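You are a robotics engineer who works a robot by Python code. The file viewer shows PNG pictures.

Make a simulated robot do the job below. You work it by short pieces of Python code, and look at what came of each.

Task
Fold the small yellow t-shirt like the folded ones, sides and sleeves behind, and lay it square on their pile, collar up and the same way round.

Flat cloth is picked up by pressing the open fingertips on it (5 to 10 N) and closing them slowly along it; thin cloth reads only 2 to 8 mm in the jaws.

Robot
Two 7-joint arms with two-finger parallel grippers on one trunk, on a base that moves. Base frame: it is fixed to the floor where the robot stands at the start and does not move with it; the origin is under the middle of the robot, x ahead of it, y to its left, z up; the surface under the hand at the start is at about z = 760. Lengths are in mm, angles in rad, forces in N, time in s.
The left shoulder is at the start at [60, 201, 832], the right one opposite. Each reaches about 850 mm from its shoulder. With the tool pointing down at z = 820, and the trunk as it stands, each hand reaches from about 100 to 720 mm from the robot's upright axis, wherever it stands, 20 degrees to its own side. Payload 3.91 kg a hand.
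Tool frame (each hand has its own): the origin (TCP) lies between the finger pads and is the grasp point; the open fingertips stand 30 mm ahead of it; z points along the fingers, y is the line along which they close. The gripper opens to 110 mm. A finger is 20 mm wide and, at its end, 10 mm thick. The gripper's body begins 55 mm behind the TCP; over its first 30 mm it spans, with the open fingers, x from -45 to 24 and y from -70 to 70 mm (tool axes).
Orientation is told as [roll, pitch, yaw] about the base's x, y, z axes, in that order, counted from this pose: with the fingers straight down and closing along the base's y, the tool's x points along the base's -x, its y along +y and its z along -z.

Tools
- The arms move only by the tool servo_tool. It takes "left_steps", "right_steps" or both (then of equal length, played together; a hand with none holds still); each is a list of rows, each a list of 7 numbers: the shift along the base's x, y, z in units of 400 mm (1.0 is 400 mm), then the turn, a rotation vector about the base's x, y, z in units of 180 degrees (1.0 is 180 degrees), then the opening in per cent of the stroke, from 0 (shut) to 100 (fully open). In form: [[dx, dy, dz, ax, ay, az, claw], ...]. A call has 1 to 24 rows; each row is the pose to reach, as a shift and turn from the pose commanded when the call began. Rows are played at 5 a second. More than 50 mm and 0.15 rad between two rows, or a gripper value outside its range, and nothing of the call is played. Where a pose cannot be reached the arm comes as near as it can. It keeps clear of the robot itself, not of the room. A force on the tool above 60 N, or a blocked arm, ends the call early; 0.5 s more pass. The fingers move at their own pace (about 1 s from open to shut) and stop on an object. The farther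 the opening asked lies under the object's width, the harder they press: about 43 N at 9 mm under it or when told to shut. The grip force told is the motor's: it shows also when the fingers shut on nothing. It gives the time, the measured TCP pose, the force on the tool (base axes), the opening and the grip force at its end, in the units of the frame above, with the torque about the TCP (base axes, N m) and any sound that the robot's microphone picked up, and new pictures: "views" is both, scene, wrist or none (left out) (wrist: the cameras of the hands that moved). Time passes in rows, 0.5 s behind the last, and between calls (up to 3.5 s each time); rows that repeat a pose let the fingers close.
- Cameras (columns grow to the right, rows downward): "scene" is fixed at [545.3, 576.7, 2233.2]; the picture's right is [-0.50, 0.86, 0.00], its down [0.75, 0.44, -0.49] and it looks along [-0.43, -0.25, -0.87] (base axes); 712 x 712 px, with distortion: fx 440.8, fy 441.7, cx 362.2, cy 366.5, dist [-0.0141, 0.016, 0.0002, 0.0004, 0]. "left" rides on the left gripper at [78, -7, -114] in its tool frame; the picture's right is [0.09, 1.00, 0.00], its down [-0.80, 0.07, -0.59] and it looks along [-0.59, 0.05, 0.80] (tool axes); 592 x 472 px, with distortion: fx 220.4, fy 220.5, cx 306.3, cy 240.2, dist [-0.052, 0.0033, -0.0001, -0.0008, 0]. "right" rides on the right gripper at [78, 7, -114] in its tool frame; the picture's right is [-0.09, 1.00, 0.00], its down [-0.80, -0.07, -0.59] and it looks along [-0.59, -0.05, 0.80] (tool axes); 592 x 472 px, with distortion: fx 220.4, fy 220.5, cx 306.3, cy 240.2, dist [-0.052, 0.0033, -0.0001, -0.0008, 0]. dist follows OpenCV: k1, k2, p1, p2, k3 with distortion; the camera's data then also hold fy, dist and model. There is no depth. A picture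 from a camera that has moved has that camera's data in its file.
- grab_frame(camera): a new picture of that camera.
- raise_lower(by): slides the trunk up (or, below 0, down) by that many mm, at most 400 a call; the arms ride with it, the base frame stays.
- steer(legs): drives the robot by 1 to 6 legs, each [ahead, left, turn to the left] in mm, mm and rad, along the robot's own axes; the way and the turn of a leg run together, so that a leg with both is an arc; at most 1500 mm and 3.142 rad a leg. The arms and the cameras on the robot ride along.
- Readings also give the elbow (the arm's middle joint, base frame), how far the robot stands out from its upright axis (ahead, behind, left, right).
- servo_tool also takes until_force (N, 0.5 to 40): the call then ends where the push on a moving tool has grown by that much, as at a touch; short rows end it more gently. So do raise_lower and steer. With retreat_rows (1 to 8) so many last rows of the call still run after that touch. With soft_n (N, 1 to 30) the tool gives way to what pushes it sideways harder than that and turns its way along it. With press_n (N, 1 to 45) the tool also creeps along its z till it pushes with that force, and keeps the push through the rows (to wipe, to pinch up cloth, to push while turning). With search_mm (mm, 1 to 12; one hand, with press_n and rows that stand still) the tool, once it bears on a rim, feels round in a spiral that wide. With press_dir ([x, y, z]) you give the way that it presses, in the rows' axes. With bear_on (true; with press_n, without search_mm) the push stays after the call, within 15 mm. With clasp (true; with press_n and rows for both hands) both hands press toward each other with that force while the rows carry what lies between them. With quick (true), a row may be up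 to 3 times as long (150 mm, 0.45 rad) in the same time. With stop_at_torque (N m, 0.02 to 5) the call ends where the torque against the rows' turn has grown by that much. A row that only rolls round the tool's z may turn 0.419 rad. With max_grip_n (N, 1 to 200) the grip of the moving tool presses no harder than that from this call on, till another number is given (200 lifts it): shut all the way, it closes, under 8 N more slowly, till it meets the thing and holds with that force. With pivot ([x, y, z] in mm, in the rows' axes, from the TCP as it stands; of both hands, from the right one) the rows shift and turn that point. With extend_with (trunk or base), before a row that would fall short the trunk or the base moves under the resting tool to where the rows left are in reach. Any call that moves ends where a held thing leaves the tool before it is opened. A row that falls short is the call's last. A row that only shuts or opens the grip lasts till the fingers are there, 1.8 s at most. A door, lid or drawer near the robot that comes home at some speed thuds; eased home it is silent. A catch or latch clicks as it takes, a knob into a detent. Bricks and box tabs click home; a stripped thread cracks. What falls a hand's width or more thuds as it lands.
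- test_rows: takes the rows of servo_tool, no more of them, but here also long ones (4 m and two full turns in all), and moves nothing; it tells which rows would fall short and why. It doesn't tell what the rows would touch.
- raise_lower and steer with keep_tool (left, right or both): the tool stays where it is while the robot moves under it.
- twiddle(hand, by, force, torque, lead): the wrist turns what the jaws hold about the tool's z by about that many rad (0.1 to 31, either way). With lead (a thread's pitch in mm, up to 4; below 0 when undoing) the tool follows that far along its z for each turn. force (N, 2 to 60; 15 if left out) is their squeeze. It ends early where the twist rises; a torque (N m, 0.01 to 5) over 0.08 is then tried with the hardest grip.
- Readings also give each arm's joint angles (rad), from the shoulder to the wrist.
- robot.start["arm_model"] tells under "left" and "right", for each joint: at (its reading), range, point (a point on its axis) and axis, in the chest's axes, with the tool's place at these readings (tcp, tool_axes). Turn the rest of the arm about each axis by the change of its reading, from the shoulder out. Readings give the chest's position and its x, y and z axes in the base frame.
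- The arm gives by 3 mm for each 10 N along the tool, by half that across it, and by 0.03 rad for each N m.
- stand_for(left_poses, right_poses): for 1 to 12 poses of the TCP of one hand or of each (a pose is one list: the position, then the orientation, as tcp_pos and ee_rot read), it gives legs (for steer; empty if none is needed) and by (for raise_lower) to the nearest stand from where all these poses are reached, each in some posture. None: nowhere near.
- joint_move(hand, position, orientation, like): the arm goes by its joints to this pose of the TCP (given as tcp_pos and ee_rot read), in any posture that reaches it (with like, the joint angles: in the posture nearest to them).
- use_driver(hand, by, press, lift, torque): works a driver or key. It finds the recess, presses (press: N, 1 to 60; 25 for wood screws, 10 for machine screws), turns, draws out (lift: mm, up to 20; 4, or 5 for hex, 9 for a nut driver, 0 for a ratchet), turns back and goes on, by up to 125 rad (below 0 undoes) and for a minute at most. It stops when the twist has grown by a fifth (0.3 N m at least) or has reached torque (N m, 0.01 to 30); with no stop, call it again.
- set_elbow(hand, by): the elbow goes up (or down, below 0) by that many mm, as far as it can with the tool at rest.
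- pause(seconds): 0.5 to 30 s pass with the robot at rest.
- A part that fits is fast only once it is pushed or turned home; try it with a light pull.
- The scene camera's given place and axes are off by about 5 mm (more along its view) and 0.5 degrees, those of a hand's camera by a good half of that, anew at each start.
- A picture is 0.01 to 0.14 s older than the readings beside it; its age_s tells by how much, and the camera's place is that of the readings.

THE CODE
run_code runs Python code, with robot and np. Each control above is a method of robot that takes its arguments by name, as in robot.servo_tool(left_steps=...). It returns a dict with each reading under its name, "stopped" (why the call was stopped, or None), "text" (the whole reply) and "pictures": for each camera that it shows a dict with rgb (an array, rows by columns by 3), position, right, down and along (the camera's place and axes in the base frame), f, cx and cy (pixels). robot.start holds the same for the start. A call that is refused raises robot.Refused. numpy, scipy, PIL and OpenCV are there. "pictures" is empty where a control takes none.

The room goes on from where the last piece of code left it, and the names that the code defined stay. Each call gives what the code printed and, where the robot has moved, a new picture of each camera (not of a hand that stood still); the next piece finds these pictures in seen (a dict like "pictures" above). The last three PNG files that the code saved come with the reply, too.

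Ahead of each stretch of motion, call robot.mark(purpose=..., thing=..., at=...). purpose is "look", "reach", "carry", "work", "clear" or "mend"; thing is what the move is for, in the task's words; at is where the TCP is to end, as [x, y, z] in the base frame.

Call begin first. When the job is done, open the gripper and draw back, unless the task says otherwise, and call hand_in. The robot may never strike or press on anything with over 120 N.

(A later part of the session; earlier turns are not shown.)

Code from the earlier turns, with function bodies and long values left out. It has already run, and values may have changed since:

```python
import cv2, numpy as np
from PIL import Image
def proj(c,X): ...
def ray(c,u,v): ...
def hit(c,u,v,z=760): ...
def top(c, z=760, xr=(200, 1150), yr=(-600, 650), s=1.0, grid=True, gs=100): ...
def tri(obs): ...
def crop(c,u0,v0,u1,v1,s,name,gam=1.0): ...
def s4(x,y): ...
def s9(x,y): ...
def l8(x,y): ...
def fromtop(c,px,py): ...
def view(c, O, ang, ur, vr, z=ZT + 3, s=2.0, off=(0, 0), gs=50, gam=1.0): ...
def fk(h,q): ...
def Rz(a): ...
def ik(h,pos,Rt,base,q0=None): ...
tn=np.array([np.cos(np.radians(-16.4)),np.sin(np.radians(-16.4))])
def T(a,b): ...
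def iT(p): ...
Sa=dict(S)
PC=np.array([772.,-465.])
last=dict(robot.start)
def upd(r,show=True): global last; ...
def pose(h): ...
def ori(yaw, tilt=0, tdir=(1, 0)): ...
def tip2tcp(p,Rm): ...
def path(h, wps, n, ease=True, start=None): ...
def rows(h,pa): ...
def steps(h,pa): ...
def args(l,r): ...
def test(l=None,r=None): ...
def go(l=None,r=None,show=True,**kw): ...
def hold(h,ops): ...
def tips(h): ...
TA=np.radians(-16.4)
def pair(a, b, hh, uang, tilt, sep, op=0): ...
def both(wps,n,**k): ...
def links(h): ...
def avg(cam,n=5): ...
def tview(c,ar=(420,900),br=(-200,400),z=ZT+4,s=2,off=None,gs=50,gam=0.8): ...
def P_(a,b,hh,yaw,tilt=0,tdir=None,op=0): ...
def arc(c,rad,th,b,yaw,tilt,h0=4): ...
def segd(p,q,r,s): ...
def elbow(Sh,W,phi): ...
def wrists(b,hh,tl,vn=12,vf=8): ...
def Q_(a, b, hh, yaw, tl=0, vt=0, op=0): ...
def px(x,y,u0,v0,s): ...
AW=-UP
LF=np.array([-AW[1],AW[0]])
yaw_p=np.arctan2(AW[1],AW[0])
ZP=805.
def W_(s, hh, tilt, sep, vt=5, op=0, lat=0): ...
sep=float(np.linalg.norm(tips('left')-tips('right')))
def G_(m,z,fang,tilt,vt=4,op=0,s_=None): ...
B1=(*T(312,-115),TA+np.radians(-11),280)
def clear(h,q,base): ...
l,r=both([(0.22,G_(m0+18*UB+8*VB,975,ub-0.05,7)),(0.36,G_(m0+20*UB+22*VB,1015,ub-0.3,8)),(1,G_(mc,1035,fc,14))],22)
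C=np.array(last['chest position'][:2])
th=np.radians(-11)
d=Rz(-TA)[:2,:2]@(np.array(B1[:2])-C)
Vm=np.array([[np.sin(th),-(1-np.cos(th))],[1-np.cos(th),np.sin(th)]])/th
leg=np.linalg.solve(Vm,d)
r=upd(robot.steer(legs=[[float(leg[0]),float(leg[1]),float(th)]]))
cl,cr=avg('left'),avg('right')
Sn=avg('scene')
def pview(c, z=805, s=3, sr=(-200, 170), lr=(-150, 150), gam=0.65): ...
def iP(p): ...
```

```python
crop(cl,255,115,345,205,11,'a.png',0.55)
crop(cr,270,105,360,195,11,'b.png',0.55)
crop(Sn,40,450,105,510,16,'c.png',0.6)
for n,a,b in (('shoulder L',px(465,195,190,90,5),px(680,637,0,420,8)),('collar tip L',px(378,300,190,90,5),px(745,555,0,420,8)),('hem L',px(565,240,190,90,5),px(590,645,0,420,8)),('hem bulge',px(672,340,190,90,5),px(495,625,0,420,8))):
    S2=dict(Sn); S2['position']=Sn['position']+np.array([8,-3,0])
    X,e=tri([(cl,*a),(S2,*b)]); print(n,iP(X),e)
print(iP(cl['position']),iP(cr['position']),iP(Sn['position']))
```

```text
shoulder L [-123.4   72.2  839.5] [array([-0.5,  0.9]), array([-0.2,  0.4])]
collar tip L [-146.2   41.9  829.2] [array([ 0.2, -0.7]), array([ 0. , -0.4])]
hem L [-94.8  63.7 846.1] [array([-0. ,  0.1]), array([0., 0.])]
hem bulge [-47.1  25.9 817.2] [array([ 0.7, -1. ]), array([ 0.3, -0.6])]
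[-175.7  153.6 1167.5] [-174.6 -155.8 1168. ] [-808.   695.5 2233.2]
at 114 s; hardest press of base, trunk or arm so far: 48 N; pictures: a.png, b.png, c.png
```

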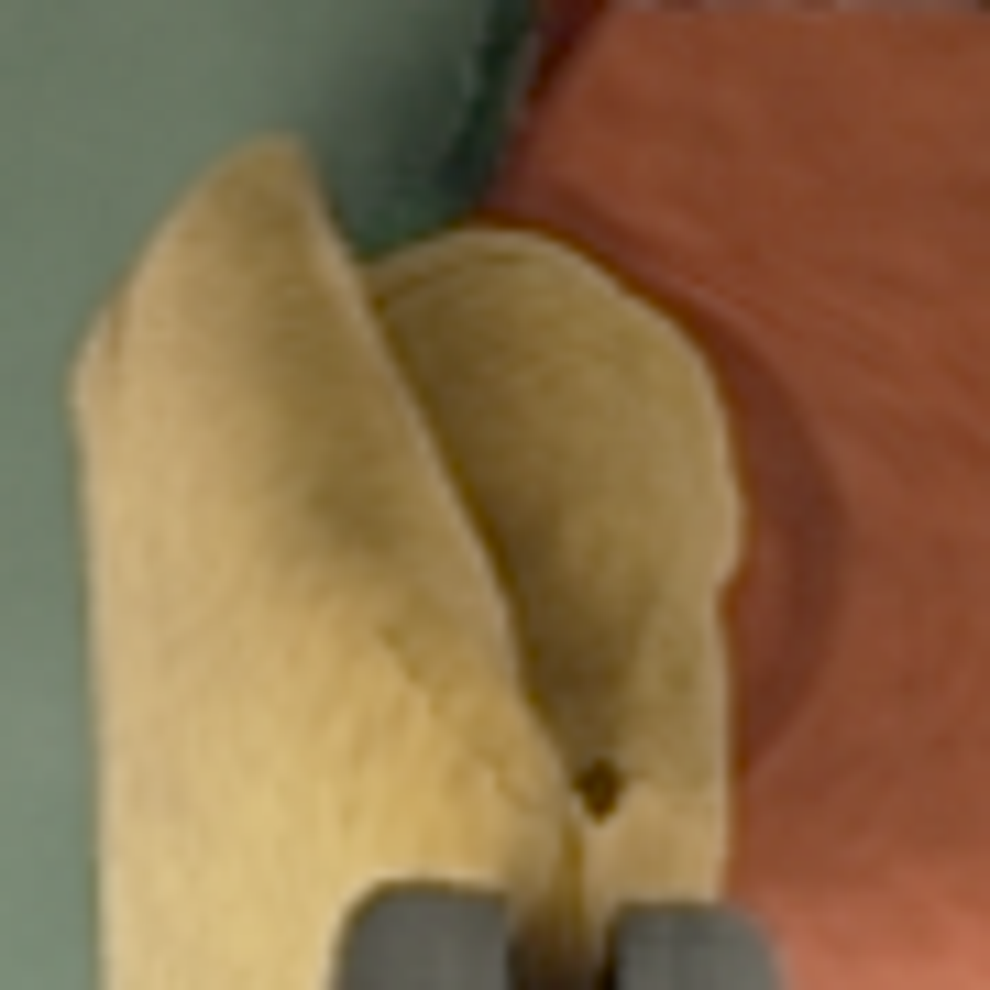

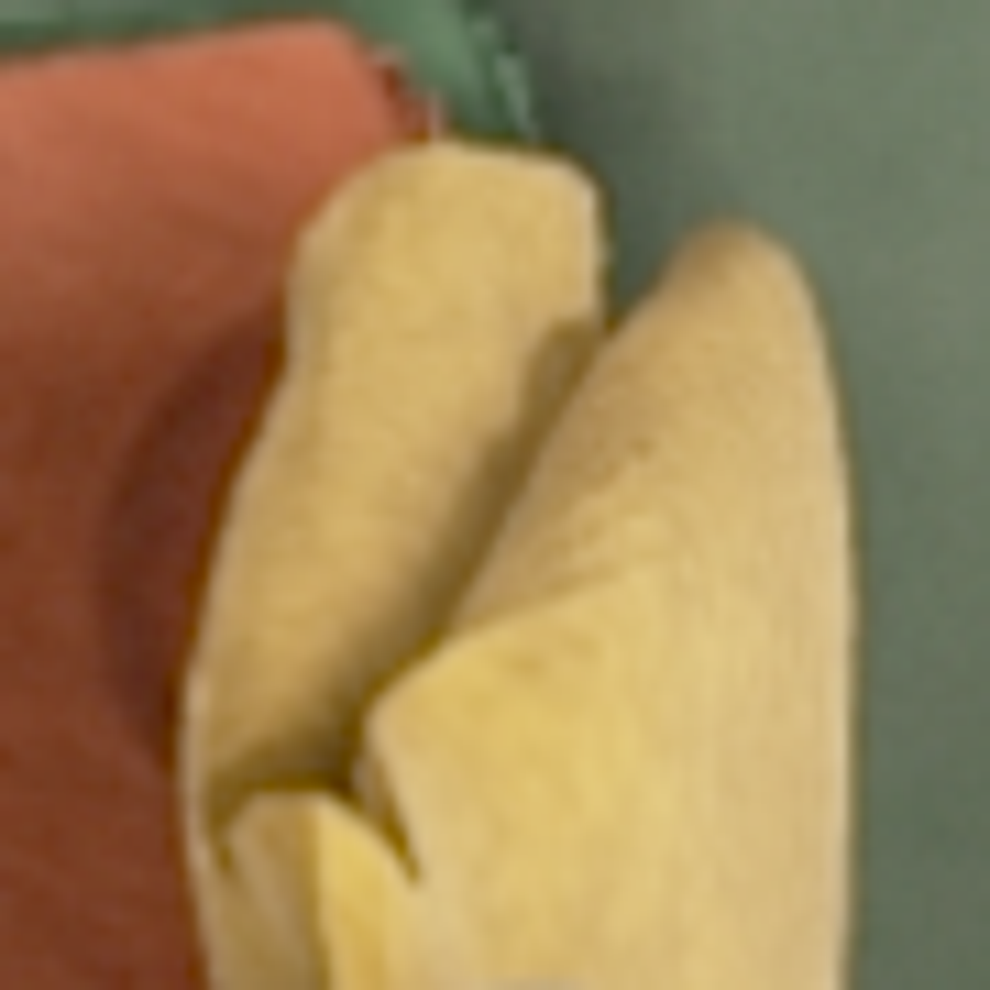

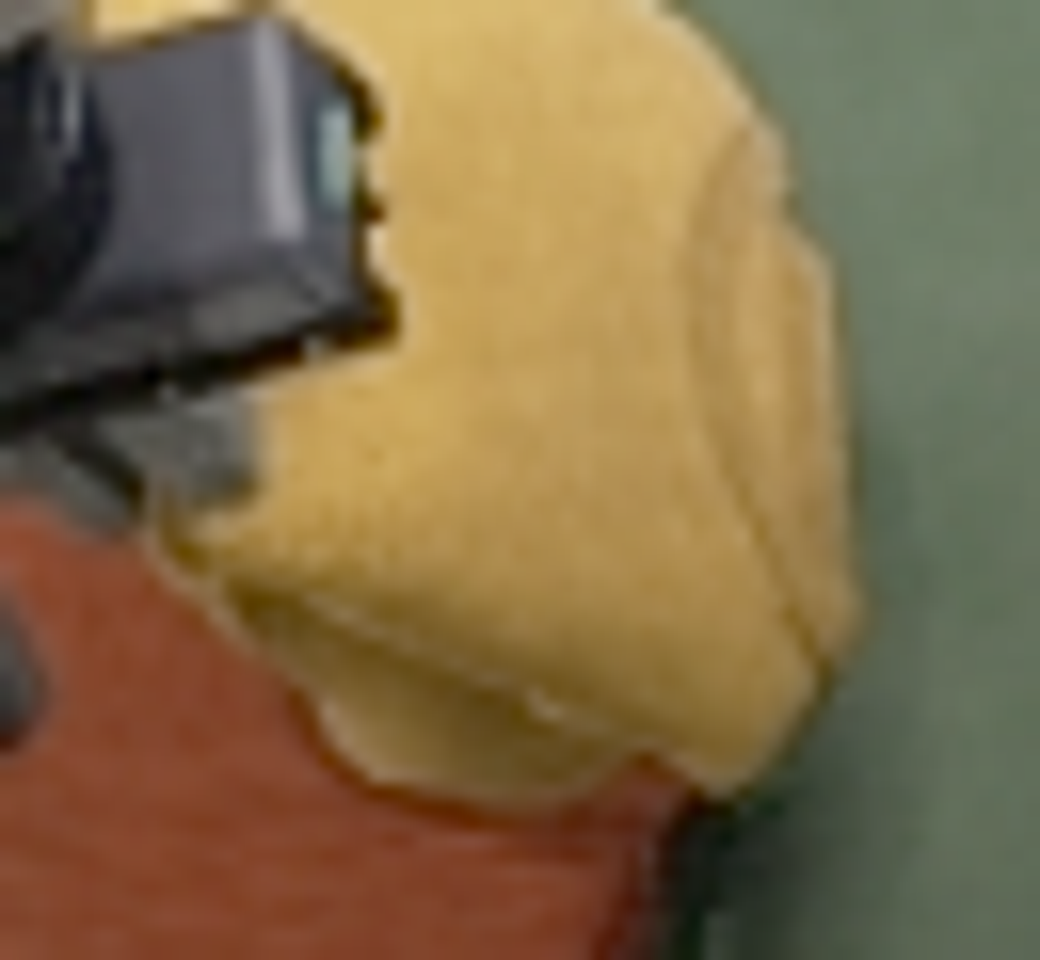

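```python
def Gp(s,hh,tl,op=0,vt=4,lat=-3,s_=None): return G_(PC+s*AW+lat*LF,ZP+hh,yaw_p,tl,vt,op,s_)
for tl in (-4,0,3,6):
    l,r=both([(0.13,Gp(-156,204,11)),(0.22,Gp(-150,185,10)),(0.35,Gp(-110,178,10)),(0.48,Gp(-68,166,9)),(0.75,Gp(12,95,6)),(1,Gp(90,21,tl))],24,ease=False)
    t=test(l,r)
    if 'every row' in t['text']: break
print(tl)
```

```text
[(np.float64(19.3), 0.029), (np.float64(19.3), 0.029)]
every row is in reach
-4
at 114 s; hardest press of base, trunk or arm so far: 48 N; pictures: scene
```

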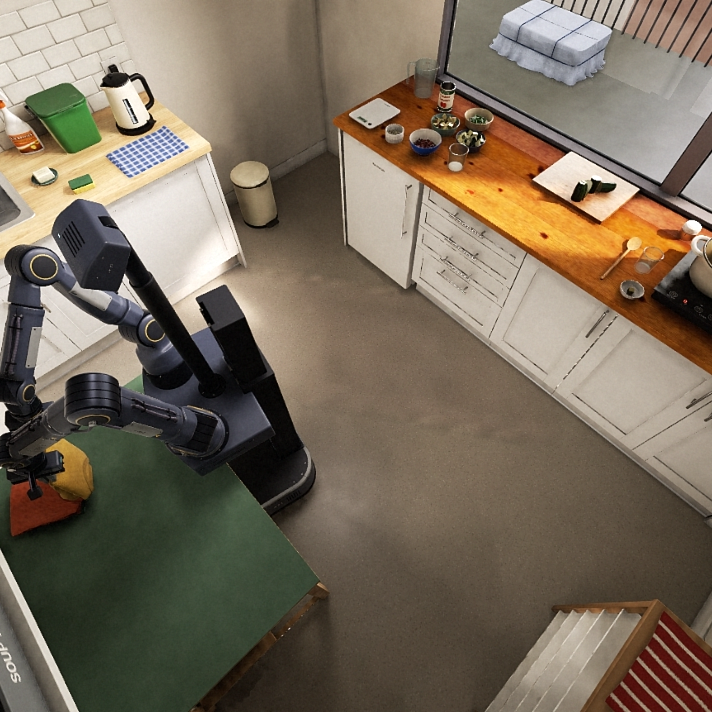

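```python
cl,cr=avg('left',3),avg('right',3)
def edge(c,v,u0,u1):
    row=c['rgb'][v,u0:u1].astype(float).sum(1); g=np.abs(np.diff(row)); return u0+np.argmax(g)+0.5
print([tuple(map(float,iT(hit(cl,edge(cl,v,415,460),v,761)))) for v in (20,60,100,150,200)])
print([tuple(map(float,iT(hit(cr,edge(cr,v,130,275),v,761)))) for v in (100,215,240,255)])
p,Rm=pose('right')
for u,v in ((88,410),(135,325),(538,385),(490,312)):
    d=Rm.T@ray(cr,u,v); o=Rm.T@(cr['position']-p)
    print([np.round(o+d*(x-o[0])/d[0]) for x in (24,32)])
def amax(w):
    p,Rm,_=w; pts=[p+Rm@np.array([x,y,z]) for x in (-45,30) for y in (-90,90) for z in (-80,-135)]+[p+Rm@np.array([100,y,-120]) for y in (-30,30)]
    return round(max(q[:2]@tn for q in pts))
for k in ((90,21,0),(90,21,5),(90,21,8),(120,25,18),(125,25,22)): print(k,[amax(w) for w in Gp(*k)])
```

```text
[(1084.3, -63.4), (1077.2, -115.9), (1076.2, -179.6), (1073.7, -279.3), (1075.2, -416.4)]
[(1075.1, -439.6), (1075.6, -151.3), (1075.2, -63.8), (1037.7, 3.6)]
[array([  24.,  -47., -100.]), array([  32.,  -39., -102.])]
[array([ 24., -49., -78.]), array([ 32., -40., -84.])]
[array([ 24.,  51., -98.]), array([  32.,   44., -100.])]
[array([ 24.,  52., -80.]), array([ 32.,  45., -85.])]
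(90, 21, 0) [1078, 1029]
(90, 21, 5) [1067, 1019]
(90, 21, 8) [1061, 1013]
(120, 25, 18) [1069, 1020]
(125, 25, 22) [1065, 1016]
at 114 s; hardest press of base, trunk or arm so far: 48 N; pictures: none, as the robot has not moved
```

```python
l,r=both([(0.13,Gp(-156,204,11)),(0.22,Gp(-150,185,10)),(0.35,Gp(-110,178,10)),(0.48,Gp(-68,166,9)),(0.75,Gp(12,95,7)),(1,Gp(88,22,6))],24,ease=False)
t=test(l,r)
if 'every row' in t['text']:
    robot.mark(purpose='carry',thing='small yellow t-shirt',at=[float(x) for x in l[-1][0]])
    r=go(l,r,views='wrist')
    print(iP(tips('left')),iP(tips('right')))
    cl,cr=avg('left'),avg('right'); Sn=avg('scene')
    crop(cl,0,100,400,290,3,'a.png',0.55); crop(cr,200,100,592,290,3,'b.png',0.55)
    Image.fromarray(pview(Sn,z=820)).save('c.png')
```

```text
[(np.float64(18.0), 0.017), (np.float64(18.0), 0.016)]
every row is in reach
t 119.0 stopped None
left [879.1, -463.0, 856.6] [ 974.1 -196. ] rot [0.108, -0.066, -2.222] F [-1.2, -0.6, -0.2] w 5.2 g 42.5 q [-0.297, 1.393, -0.323, 0.728, 0.045, 0.997, -1.541]
right [795.8, -573.8, 856.7] [ 925.4 -325.8] rot [-0.105, -0.075, 0.934] F [0.0, 1.1, 0.4] w 6.2 g 25.8 q [-0.105, 1.243, 0.07, 0.983, -0.485, 0.89, -0.998]
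[ 87.6  64.1 826.8] [ 87.6 -70.3 826.9]
at 119 s; hardest press of base, trunk or arm so far: 48 N; pictures: scene, right, left, a.png, b.png, c.png
```

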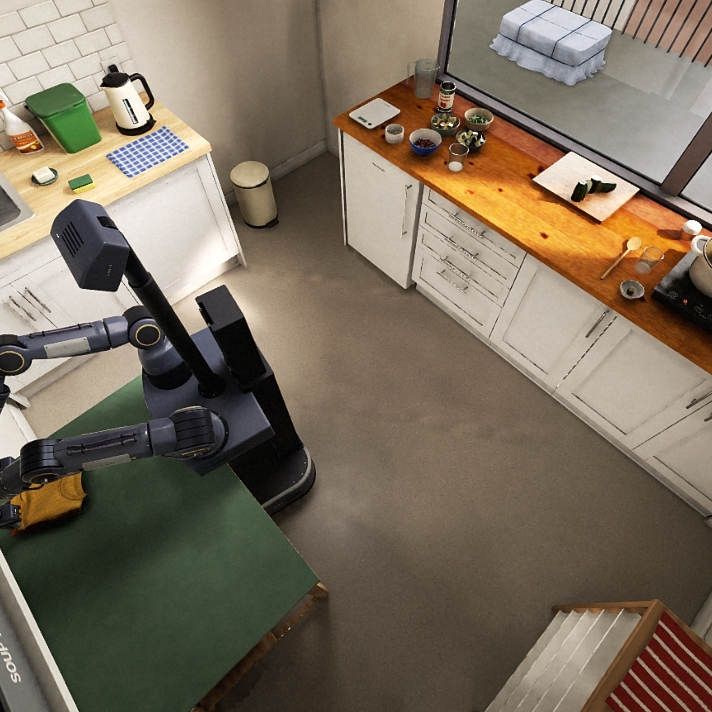

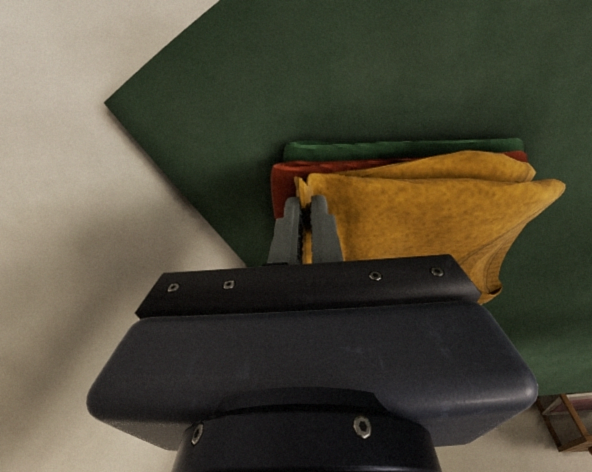

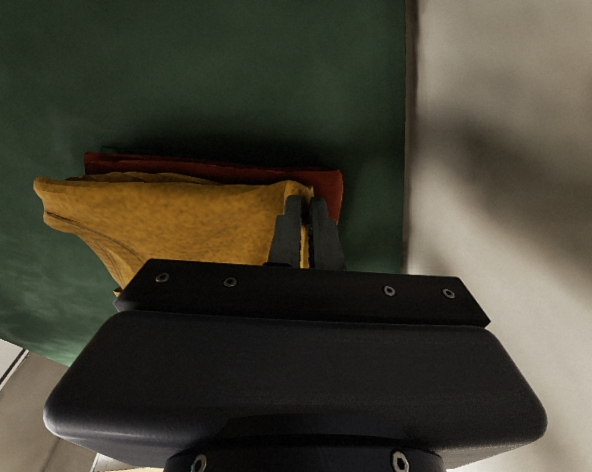

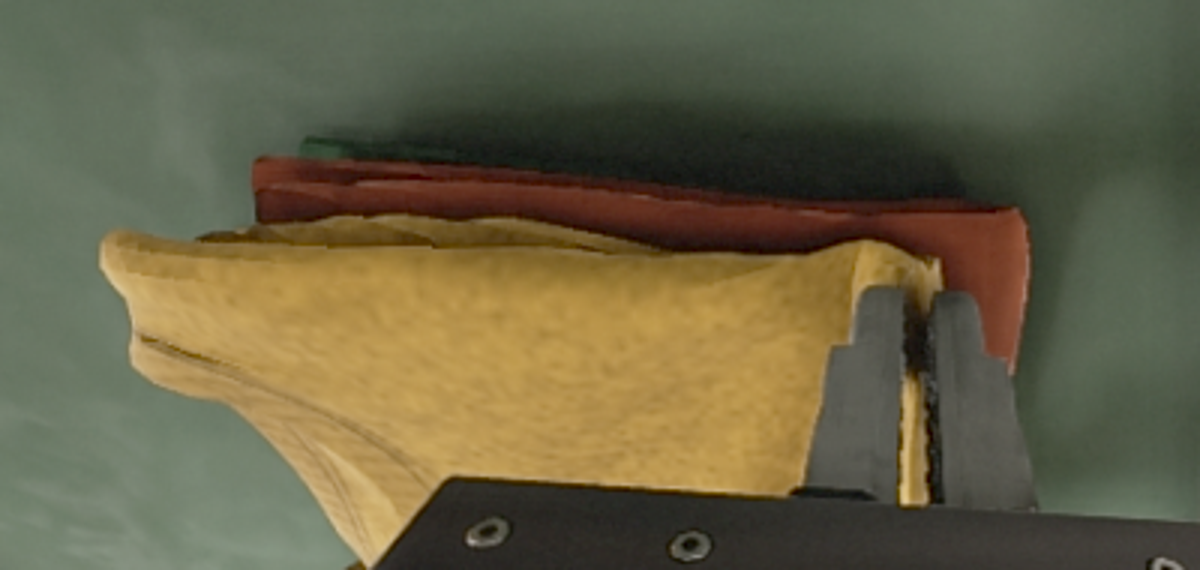

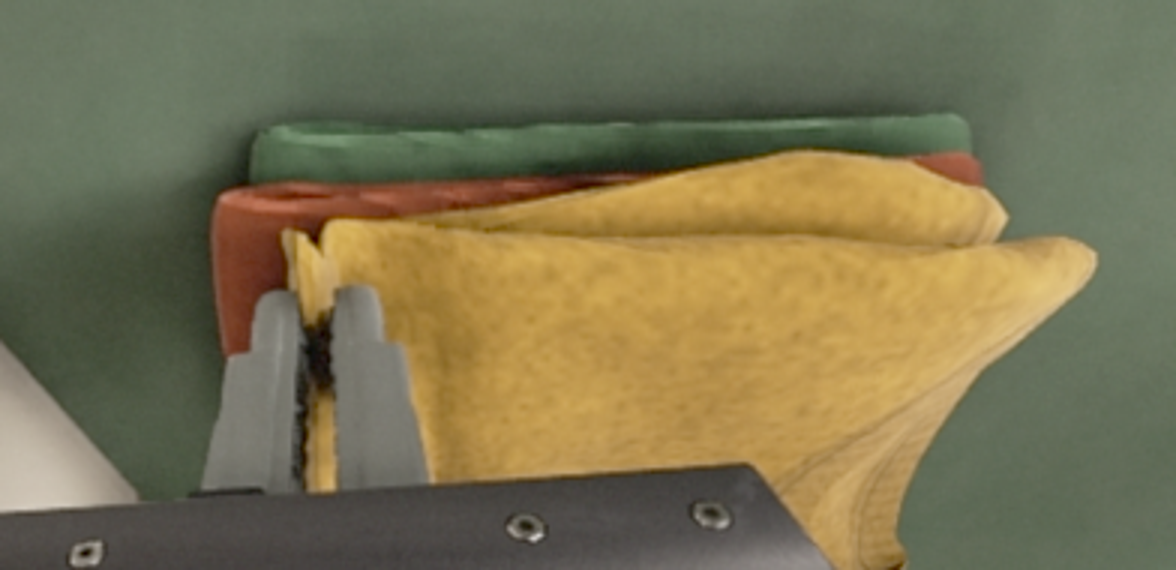

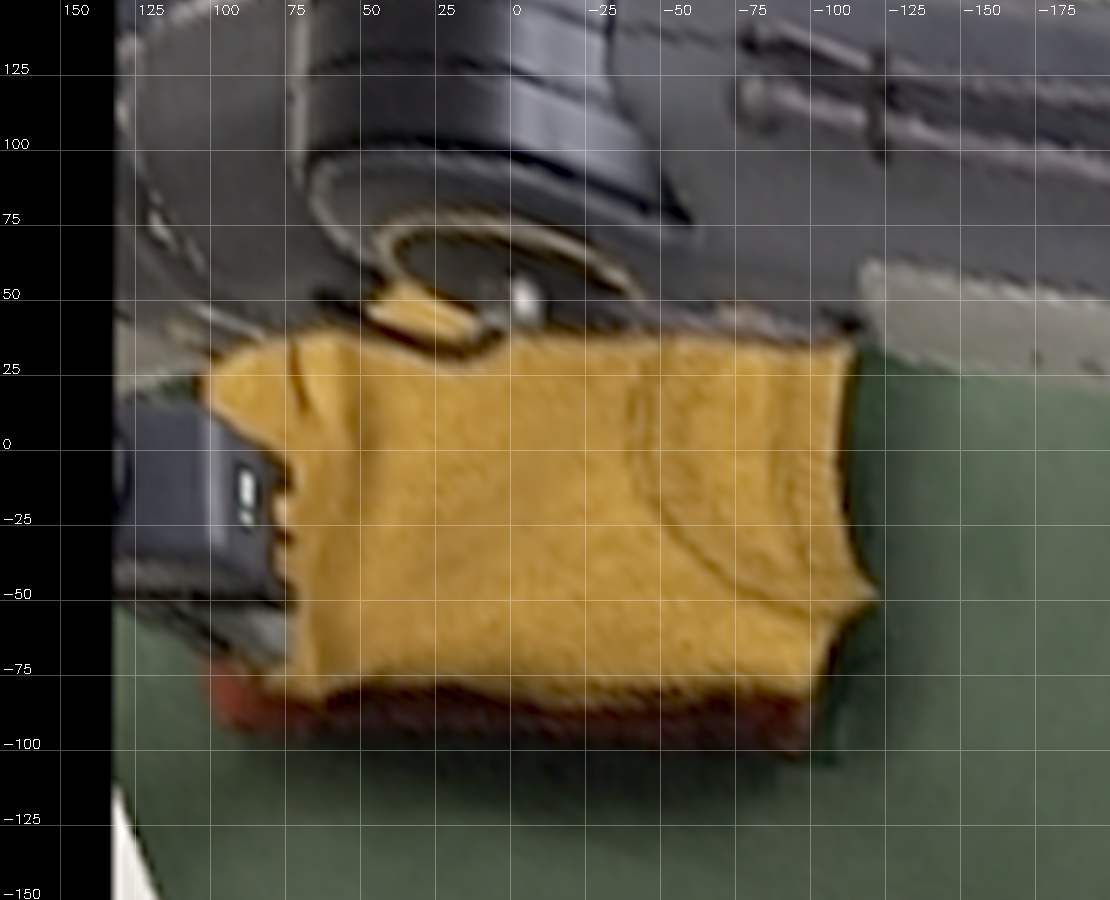

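```python
S2=dict(Sn); S2['position']=Sn['position']+np.array([8,-3,0])
def sp(x,y,z=820): return proj(S2,np.r_[PC+(170-x/3)*AW-(150-y/3)*LF,z])
for n,a,b in (('collar tip L',px(131,365,0,100,3),sp(878,595)),('shoulder L',px(103,245,0,100,3),sp(812,690)),('red hem L',px(254,160,0,100,3),sp(803,758)),('red far L',px(1020,210,0,100,3),sp(222,720))):
    X,e=tri([(cl,*a),(S2,*b)]); print(n,iP(X),e)
for z in (800,815,830,845):
    print(z,'R shoulder',iP(hit(cr,*px(1095,255,200,100,3),z)),'R hem',iP(hit(cr,*px(1006,215,200,100,3),z)),'bulge',iP(hit(cr,*px(810,152,200,100,3),z)),'red',iP(hit(cr,*px(975,158,200,100,3),z)),iP(hit(cr,*px(218,198,200,100,3),z)),'topmid',iP(hit(cr,*px(650,238,200,100,3),z)))
for z in (800,815,830,845):
    print(z,'L topmid',iP(hit(cl,*px(500,250,0,100,3),z)),'low',iP(hit(cl,*px(400,215,0,100,3),z)),'red',iP(hit(cl,*px(500,170,0,100,3),z)))
```

```text
collar tip L [-118.1   42.9  811.2] [array([-0.5, -1.5]), array([-0.2, -0.4])]
shoulder L [-98.7  78.2 815.9] [array([0.1, 0.1]), array([ 0., -0.])]
red hem L [-80.2  87.1 784.9] [array([-0.1, -0.9]), array([-0. , -0.2])]
red far L [119.5  76.1 782.3] [array([-0.4,  2.6]), array([0.2, 0.7])]
800 R shoulder [-109.3  -72.7  800. ] R hem [-80.7 -83.6 800. ] bulge [-27.5 -99.7 800. ] red [-66.1 -97.8 800. ] [115.  -93.6 800. ] topmid [  4.5 -78.7 800. ]
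815 R shoulder [-93.2 -80.6 815. ] R hem [-67.2 -90.5 815. ] bulge [ -18.9 -105.1  815. ] red [ -54.  -103.4  815. ] [110.6 -99.5 815. ] topmid [ 10.2 -86.  815. ]
830 R shoulder [-77.1 -88.5 830. ] R hem [-53.7 -97.4 830. ] bulge [ -10.3 -110.5  830. ] red [ -41.8 -109.   830. ] [ 106.1 -105.5  830. ] topmid [ 15.8 -93.3 830. ]
845 R shoulder [-60.9 -96.4 845. ] R hem [ -40.2 -104.3  845. ] bulge [  -1.7 -115.9  845. ] red [ -29.6 -114.5  845. ] [ 101.6 -111.5  845. ] topmid [  21.5 -100.7  845. ]
800 L topmid [-18.8  69.9 800. ] low [-40.   78.9 800. ] red [-12.9  90.6 800. ]
815 L topmid [-11.2  77.5 815. ] low [-30.3  85.6 815. ] red [ -5.8  96.3 815. ]
830 L topmid [ -3.5  85.1 830. ] low [-20.7  92.4 830. ] red [  1.4 102.  830. ]
845 L topmid [  4.2  92.6 845. ] low [-11.1  99.1 845. ] red [  8.5 107.6 845. ]
at 119 s; hardest press of base, trunk or arm so far: 48 N; pictures: none, as the robot has not moved
```

```python
l,r=both([(1,Gp(97,15,8,lat=-2))],4)
t=test(l,r)
if 'every row' in t['text']:
    robot.mark(purpose='carry',thing='small yellow t-shirt',at=[float(x) for x in l[-1][0]])
    go(l,r)
    l,r=both([(0.12,Gp(99,15,9,12,lat=-2)),(0.25,Gp(105,16,12,20,lat=-2)),(0.42,Gp(118,19,18,20,lat=-2)),(0.55,Gp(124,33,22,20,lat=-2)),(0.72,Gp(105,75,18,30,lat=-2,s_=sep+15)),(1,Gp(20,135,6,60,lat=-2,s_=sep+60))],16,ease=False)
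    t=test(l,r)
    if 'every row' in t['text']:
        robot.mark(purpose='clear',thing='small yellow t-shirt',at=[float(x) for x in l[-1][0]])
        r=go(l,r,views='wrist')
        cl,cr=avg('left'),avg('right'); Sn=avg('scene')
        crop(cl,150,90,470,290,4,'a.png',0.55); crop(cr,150,90,470,290,4,'b.png',0.55)
        Image.fromarray(pview(Sn,z=820)).save('c.png')
```

```text
[(np.float64(3.2), 0.009), (np.float64(3.2), 0.01)]
every row is in reach
t 120.2 stopped None
left [886.8, -467.3, 850.0] [ 982.7 -197.9] rot [0.129, -0.072, -2.227] F [-1.1, -0.3, 1.3] w 5.3 g 42.9 q [-0.281, 1.424, -0.318, 0.681, 0.045, 0.988, -1.55]
right [803.5, -577.9, 850.2] [ 934.  -327.5] rot [-0.136, -0.07, 0.934] F [0.2, 1.4, 1.7] w 6.2 g 25.8 q [-0.11, 1.269, 0.058, 0.956, -0.497, 0.866, -0.99]
[(np.float64(27.3), 0.047), (np.float64(27.3), 0.047)]
every row is in reach
t 125.0 stopped None
left [844.0, -397.5, 969.8] [ 921.9 -143. ] rot [0.113, -0.071, -2.224] F [-0.1, -0.1, 0.0] w 66.3 g 0.0 q [-0.405, 0.988, -0.382, 1.182, 0.052, 0.955, -1.593]
right [724.5, -556.1, 968.8] [ 852.  -328.9] rot [-0.112, -0.061, 0.932] F [0.3, -0.2, 0.1] w 66.0 g 0.1 q [-0.176, 0.857, 0.051, 1.379, -0.471, 0.901, -0.923]
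at 125 s; hardest press of base, trunk or arm so far: 48 N; pictures: scene, right, left, a.png, b.png, c.png
```

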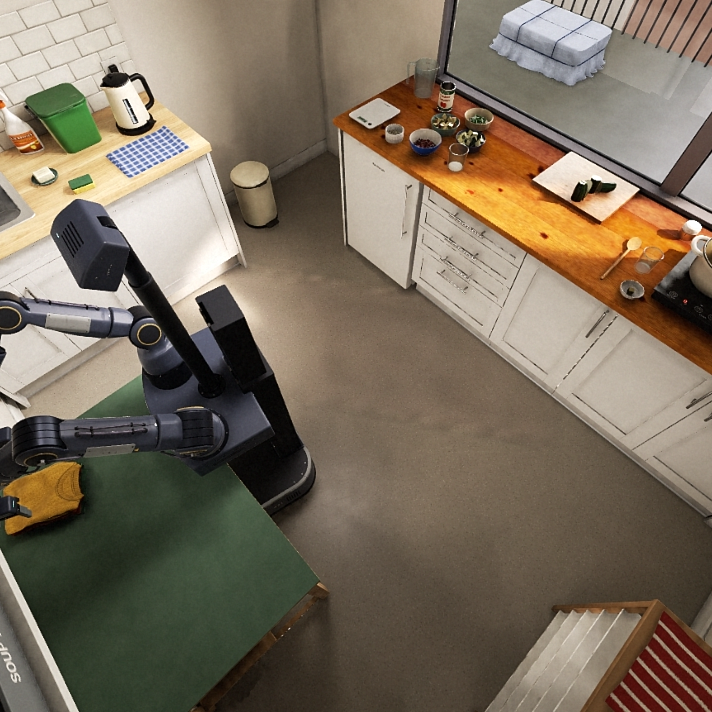

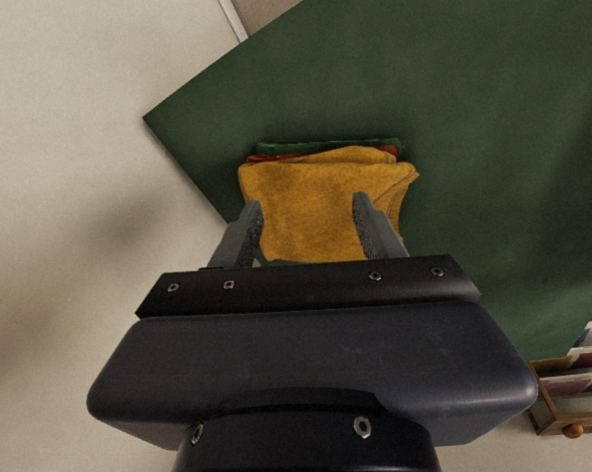

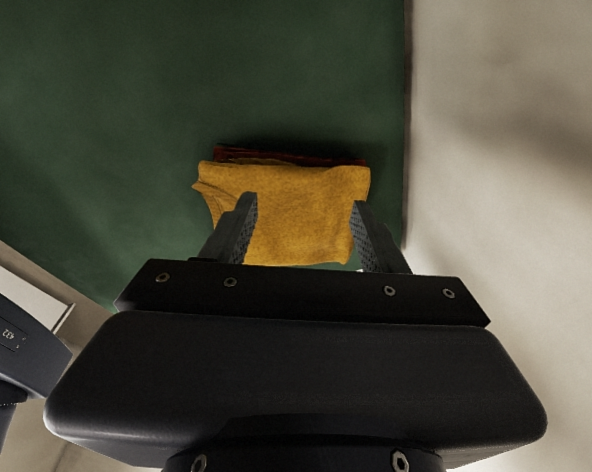

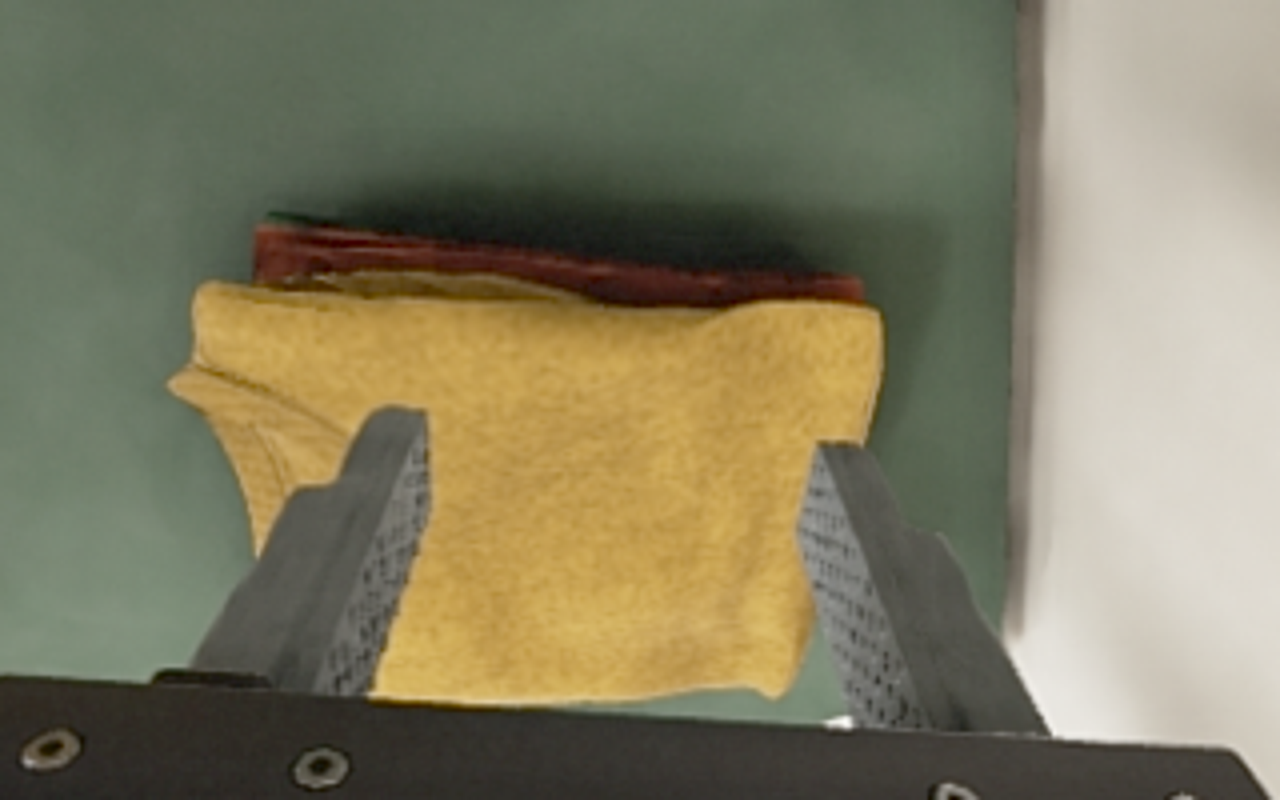

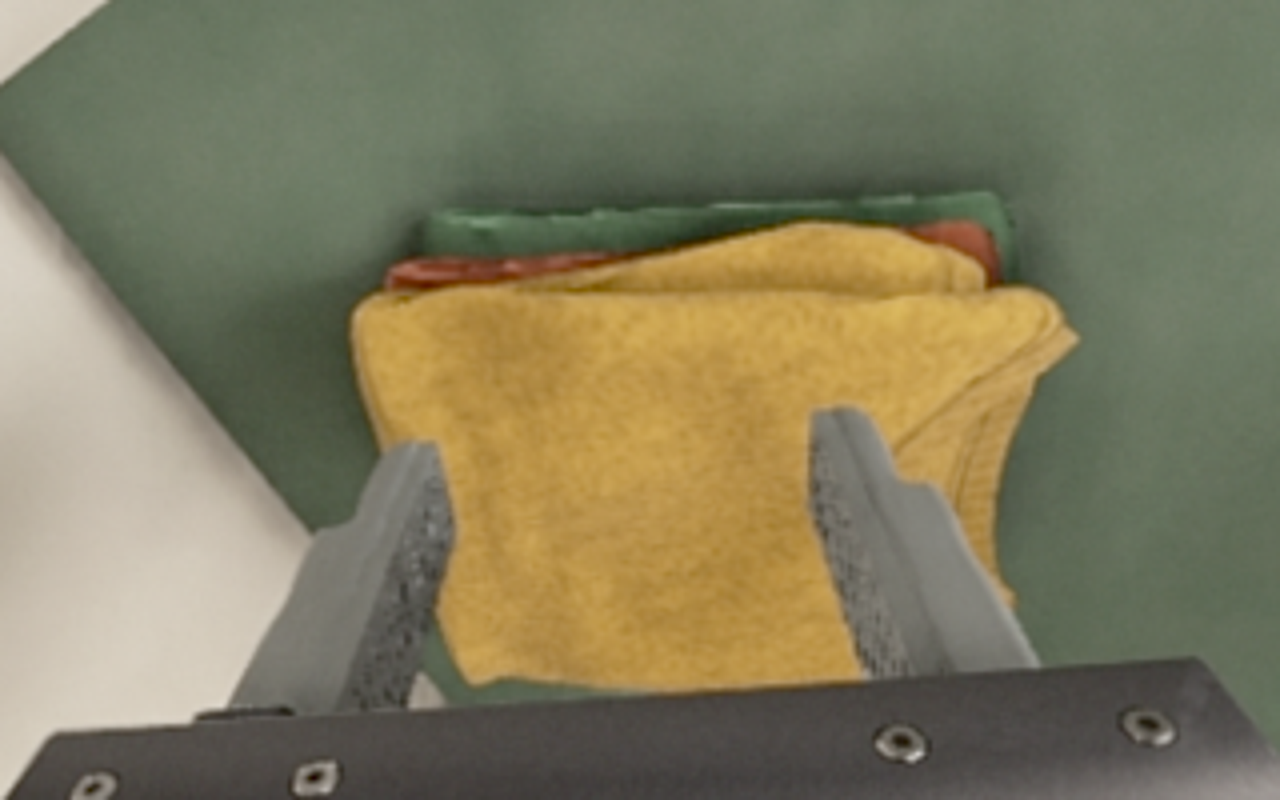

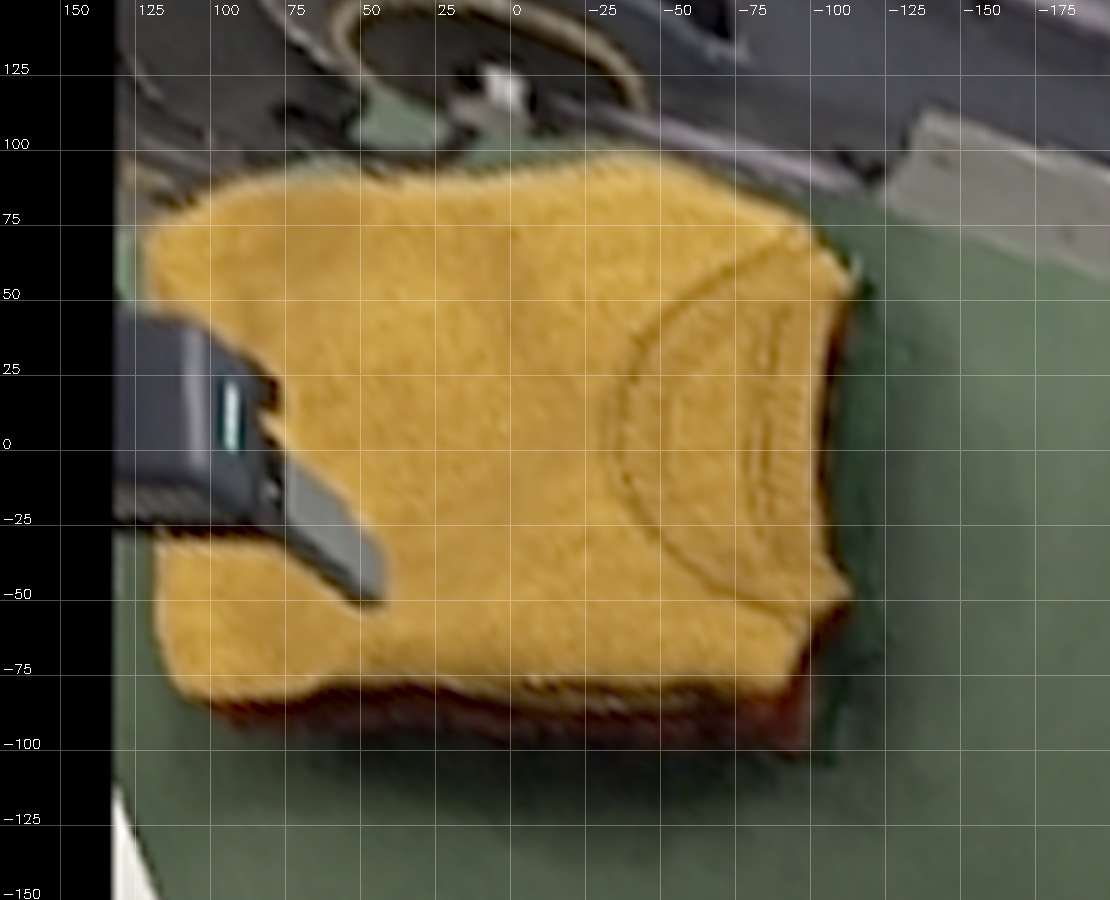

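```python
S2=dict(Sn); S2['position']=Sn['position']+np.array([8,-3,0])
A=lambda x,y:px(x,y,150,90,4)
for n,obs in (('far L',[(cl,*A(875,312)),(cr,*A(474,683))]),('far R',[(cl,*A(780,697)),(cr,*A(360,305))]),('collar L',[(cl,*A(167,383)),(cr,*A(1013,595)),(S2,*sp(850,593))]),('collar R',[(cr,*A(1078,338)),(S2,*sp(853,288))]),('shoulder L',[(cl,*A(200,287)),(S2,*sp(785,688))])):
    X,e=tri(obs); print(n,iP(X),e)
# plane sweep between the two hand cameras
from scipy.ndimage import uniform_filter,gaussian_filter
def pl_(c,z):
    ss=np.arange(125,-125,-1.);ll=np.arange(-100,100,1.);Sg,Lg=np.meshgrid(ss,ll)
    X=np.concatenate([PC+Sg[...,None]*AW+Lg[...,None]*LF,np.full(Sg.shape+(1,),z)],-1); uv=proj(c,X).astype(np.float32)
    g=cv2.remap(c['rgb'][...,0].astype(np.float32),uv[...,0],uv[...,1],cv2.INTER_LINEAR); return gaussian_filter(g,1.2)-gaussian_filter(g,4)
zs=np.arange(795,870,1.5); sc=[]
for z in zs:
    a,b=pl_(cl,z),pl_(cr,z); sc.append(uniform_filter(a*b,25)/np.sqrt(uniform_filter(a*a,25)*uniform_filter(b*b,25)+1e-6))
sc=np.array(sc)
for i in range(40,170,30): print([(int(zs[sc[:,i,j].argmax()]),round(float(sc[:,i,j].max()),2)) for j in range(50,180,20)])
```

```text
far L [115.6  80.6 815.6] [array([0.8, 0.2]), array([ 0.6, -0.2])]
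far R [117.  -90.5 822.1] [array([-0., -0.]), array([-0.1,  0. ])]
collar L [-106.6   41.7  804.3] [array([3.2, 0.7]), array([2.1, 0.8]), array([0.3, 0.3])]
collar R [-105.2  -63.3  802. ] [array([ 0.4, -0.3]), array([-0.1,  0.1])]
shoulder L [-89.9  78.6 816. ] [array([0. , 0.8]), array([0.1, 0.3])]
[(822, 0.58), (823, 0.44), (826, 0.36), (846, 0.28), (831, 0.25), (805, 0.47), (843, 0.4)]
[(825, 0.69), (852, 0.41), (826, 0.42), (810, 0.29), (853, 0.24), (853, 0.17), (795, 0.14)]
[(822, 0.63), (820, 0.62), (798, 0.32), (847, 0.46), (841, 0.25), (841, 0.39), (841, 0.51)]
[(820, 0.55), (820, 0.51), (819, 0.7), (819, 0.55), (811, 0.32), (796, 0.56), (841, 0.28)]
[(805, 0.42), (823, 0.51), (828, 0.62), (825, 0.64), (825, 0.52), (817, 0.58), (817, 0.35)]
at 125 s; hardest press of base, trunk or arm so far: 48 N; pictures: none, as the robot has not moved
```

```python
l,r=both([(1,Gp(-210,175,2,100,lat=5,s_=330))],9)
t=test(l,r)
if 'every row' in t['text']:
    robot.mark(purpose='clear',thing='small yellow t-shirt',at=[float(x) for x in l[-1][0]])
    r=go(l,r,views='wrist')
    Sn=avg('scene')
    Image.fromarray(np.concatenate([pview(Sa,z=805,s=2,sr=(-170,150)),pview(Sn,z=820,s=2,sr=(-170,150))],1)).save('a.png')
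    crop(avg('left'),250,90,560,290,4,'b.png',0.55); crop(avg('right'),50,90,360,290,4,'c.png',0.55)
```

```text
[(np.float64(33.0), 0.011), (np.float64(32.5), 0.011)]
every row is in reach
t 127.2 stopped None
left [706.7, -200.6, 1010.0] [734.6   7.1] rot [0.042, -0.072, -2.218] F [-0.3, 0.1, 0.1] w 110.0 g 0.0 q [-0.501, 0.368, -0.525, 2.014, -0.131, 0.782, -1.648]
right [505.6, -466.7, 1010.8] [ 616.8 -305. ] rot [-0.037, -0.072, 0.925] F [0.4, -0.3, -0.9] w 110.0 g 0.1 q [-0.265, 0.288, 0.073, 2.196, -0.452, 0.759, -0.724]
at 127 s; hardest press of base, trunk or arm so far: 48 N; pictures: scene, right, left, a.png, b.png, c.png
```

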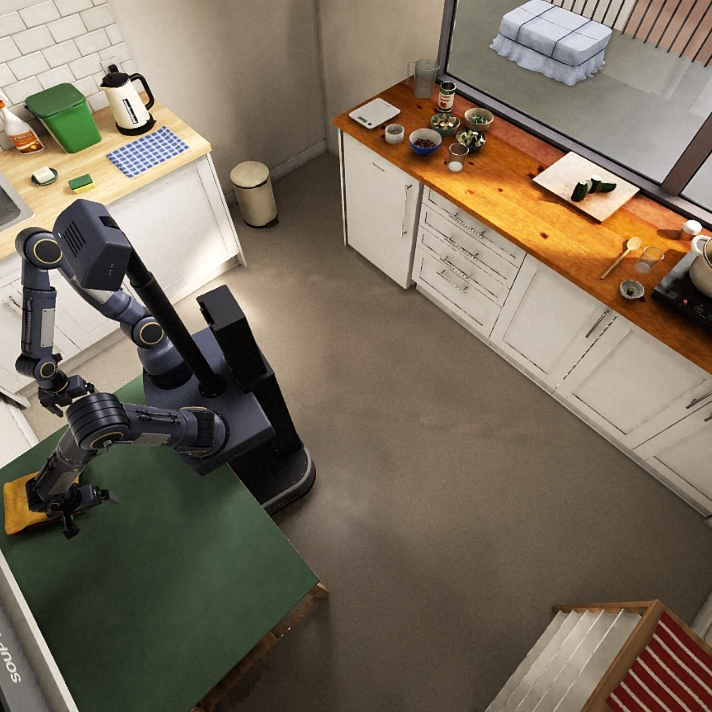

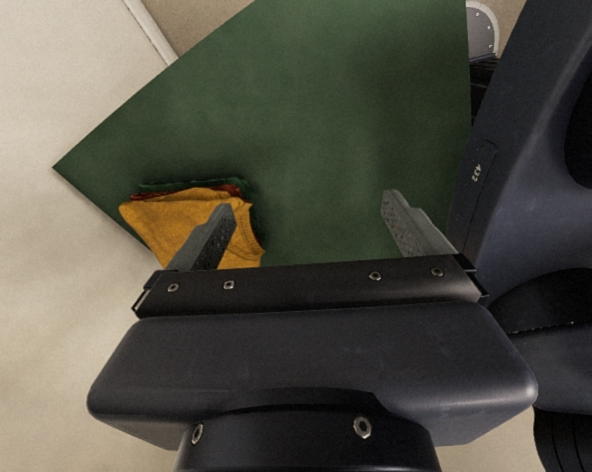

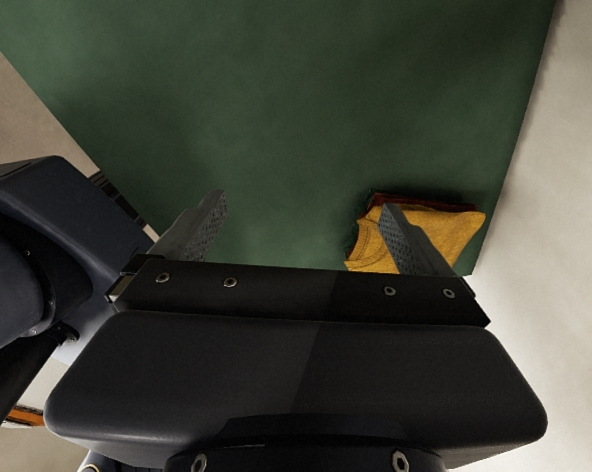

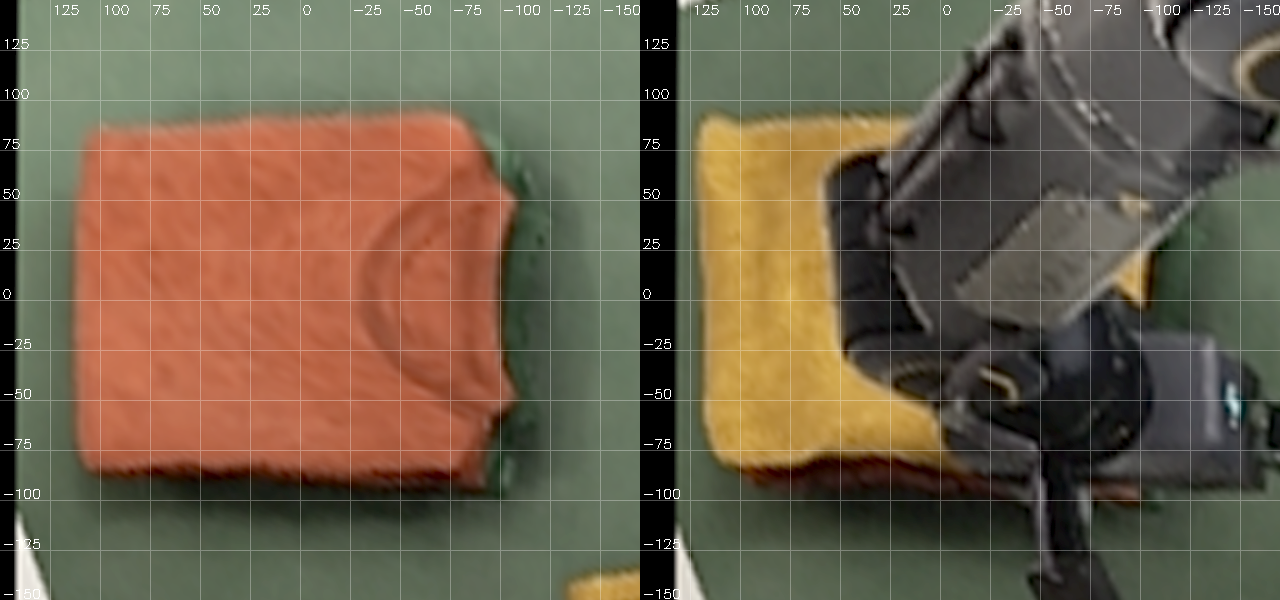

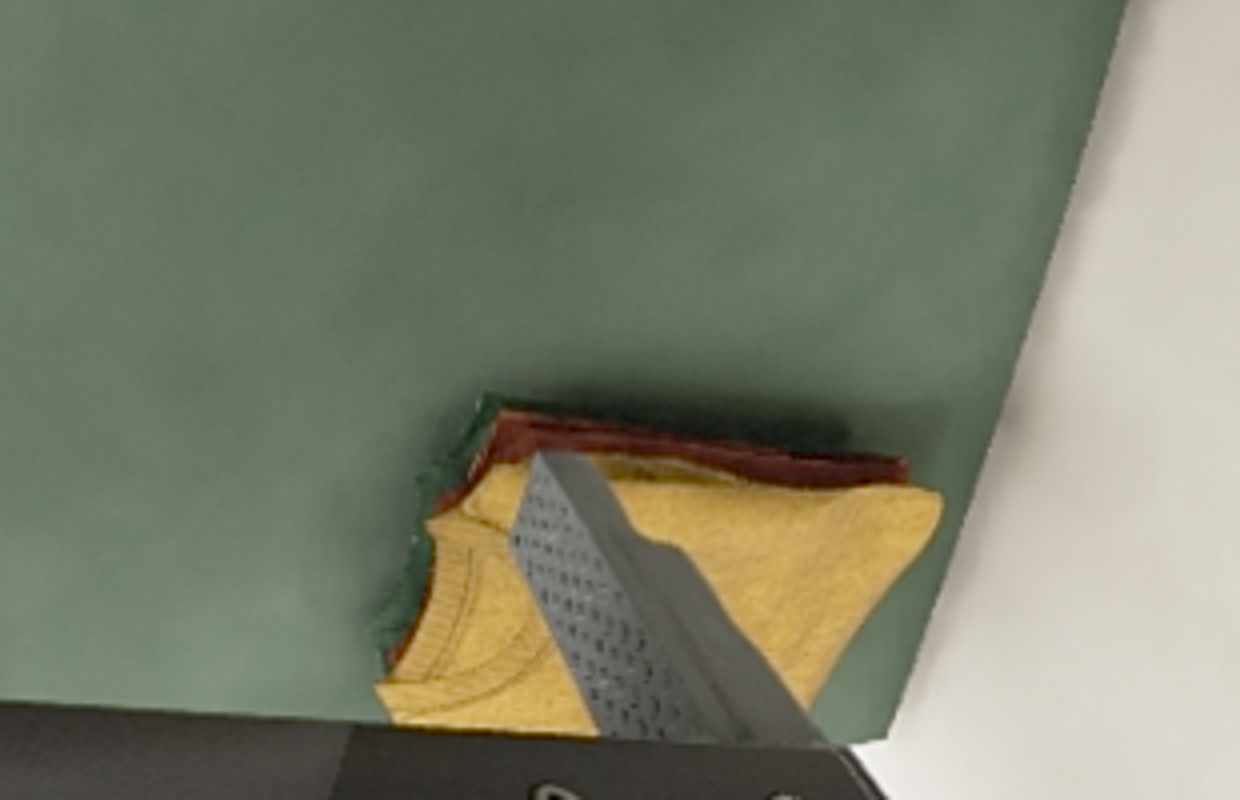

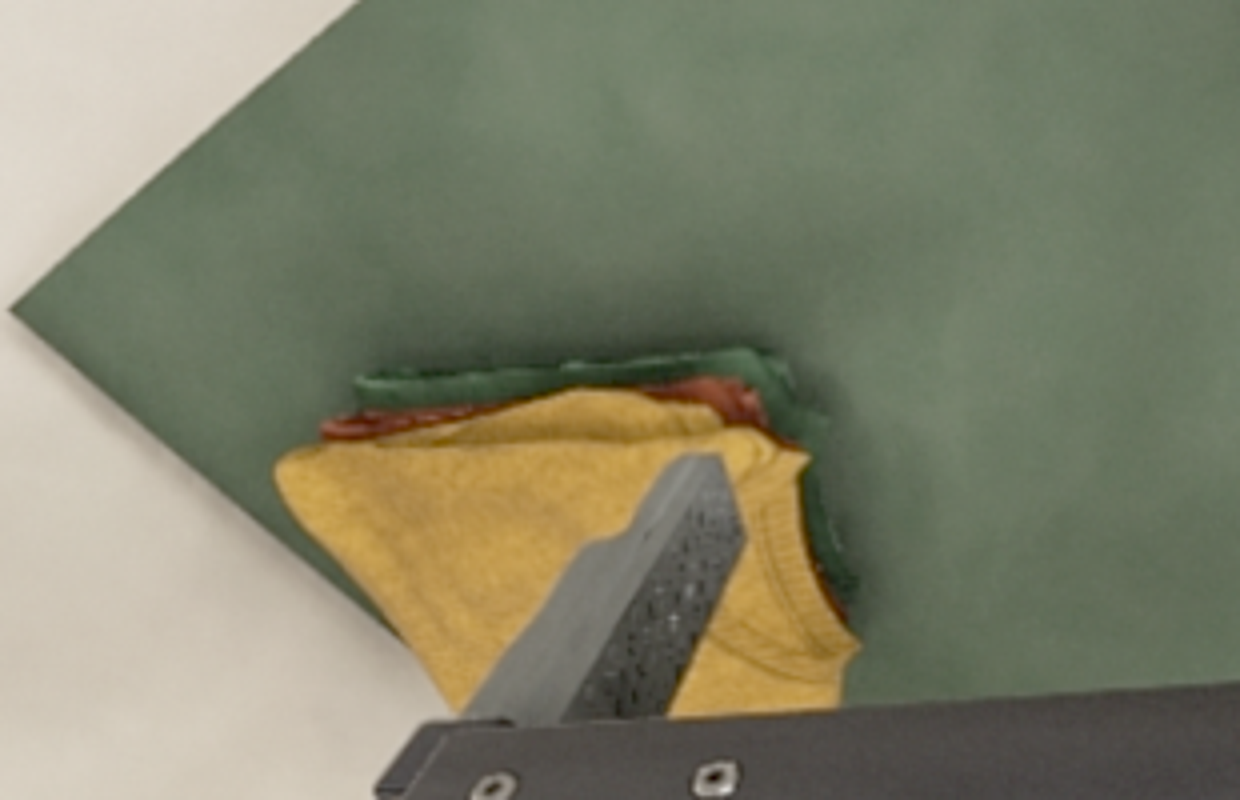

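Request:
hand_in()

```text
Handed in.
```

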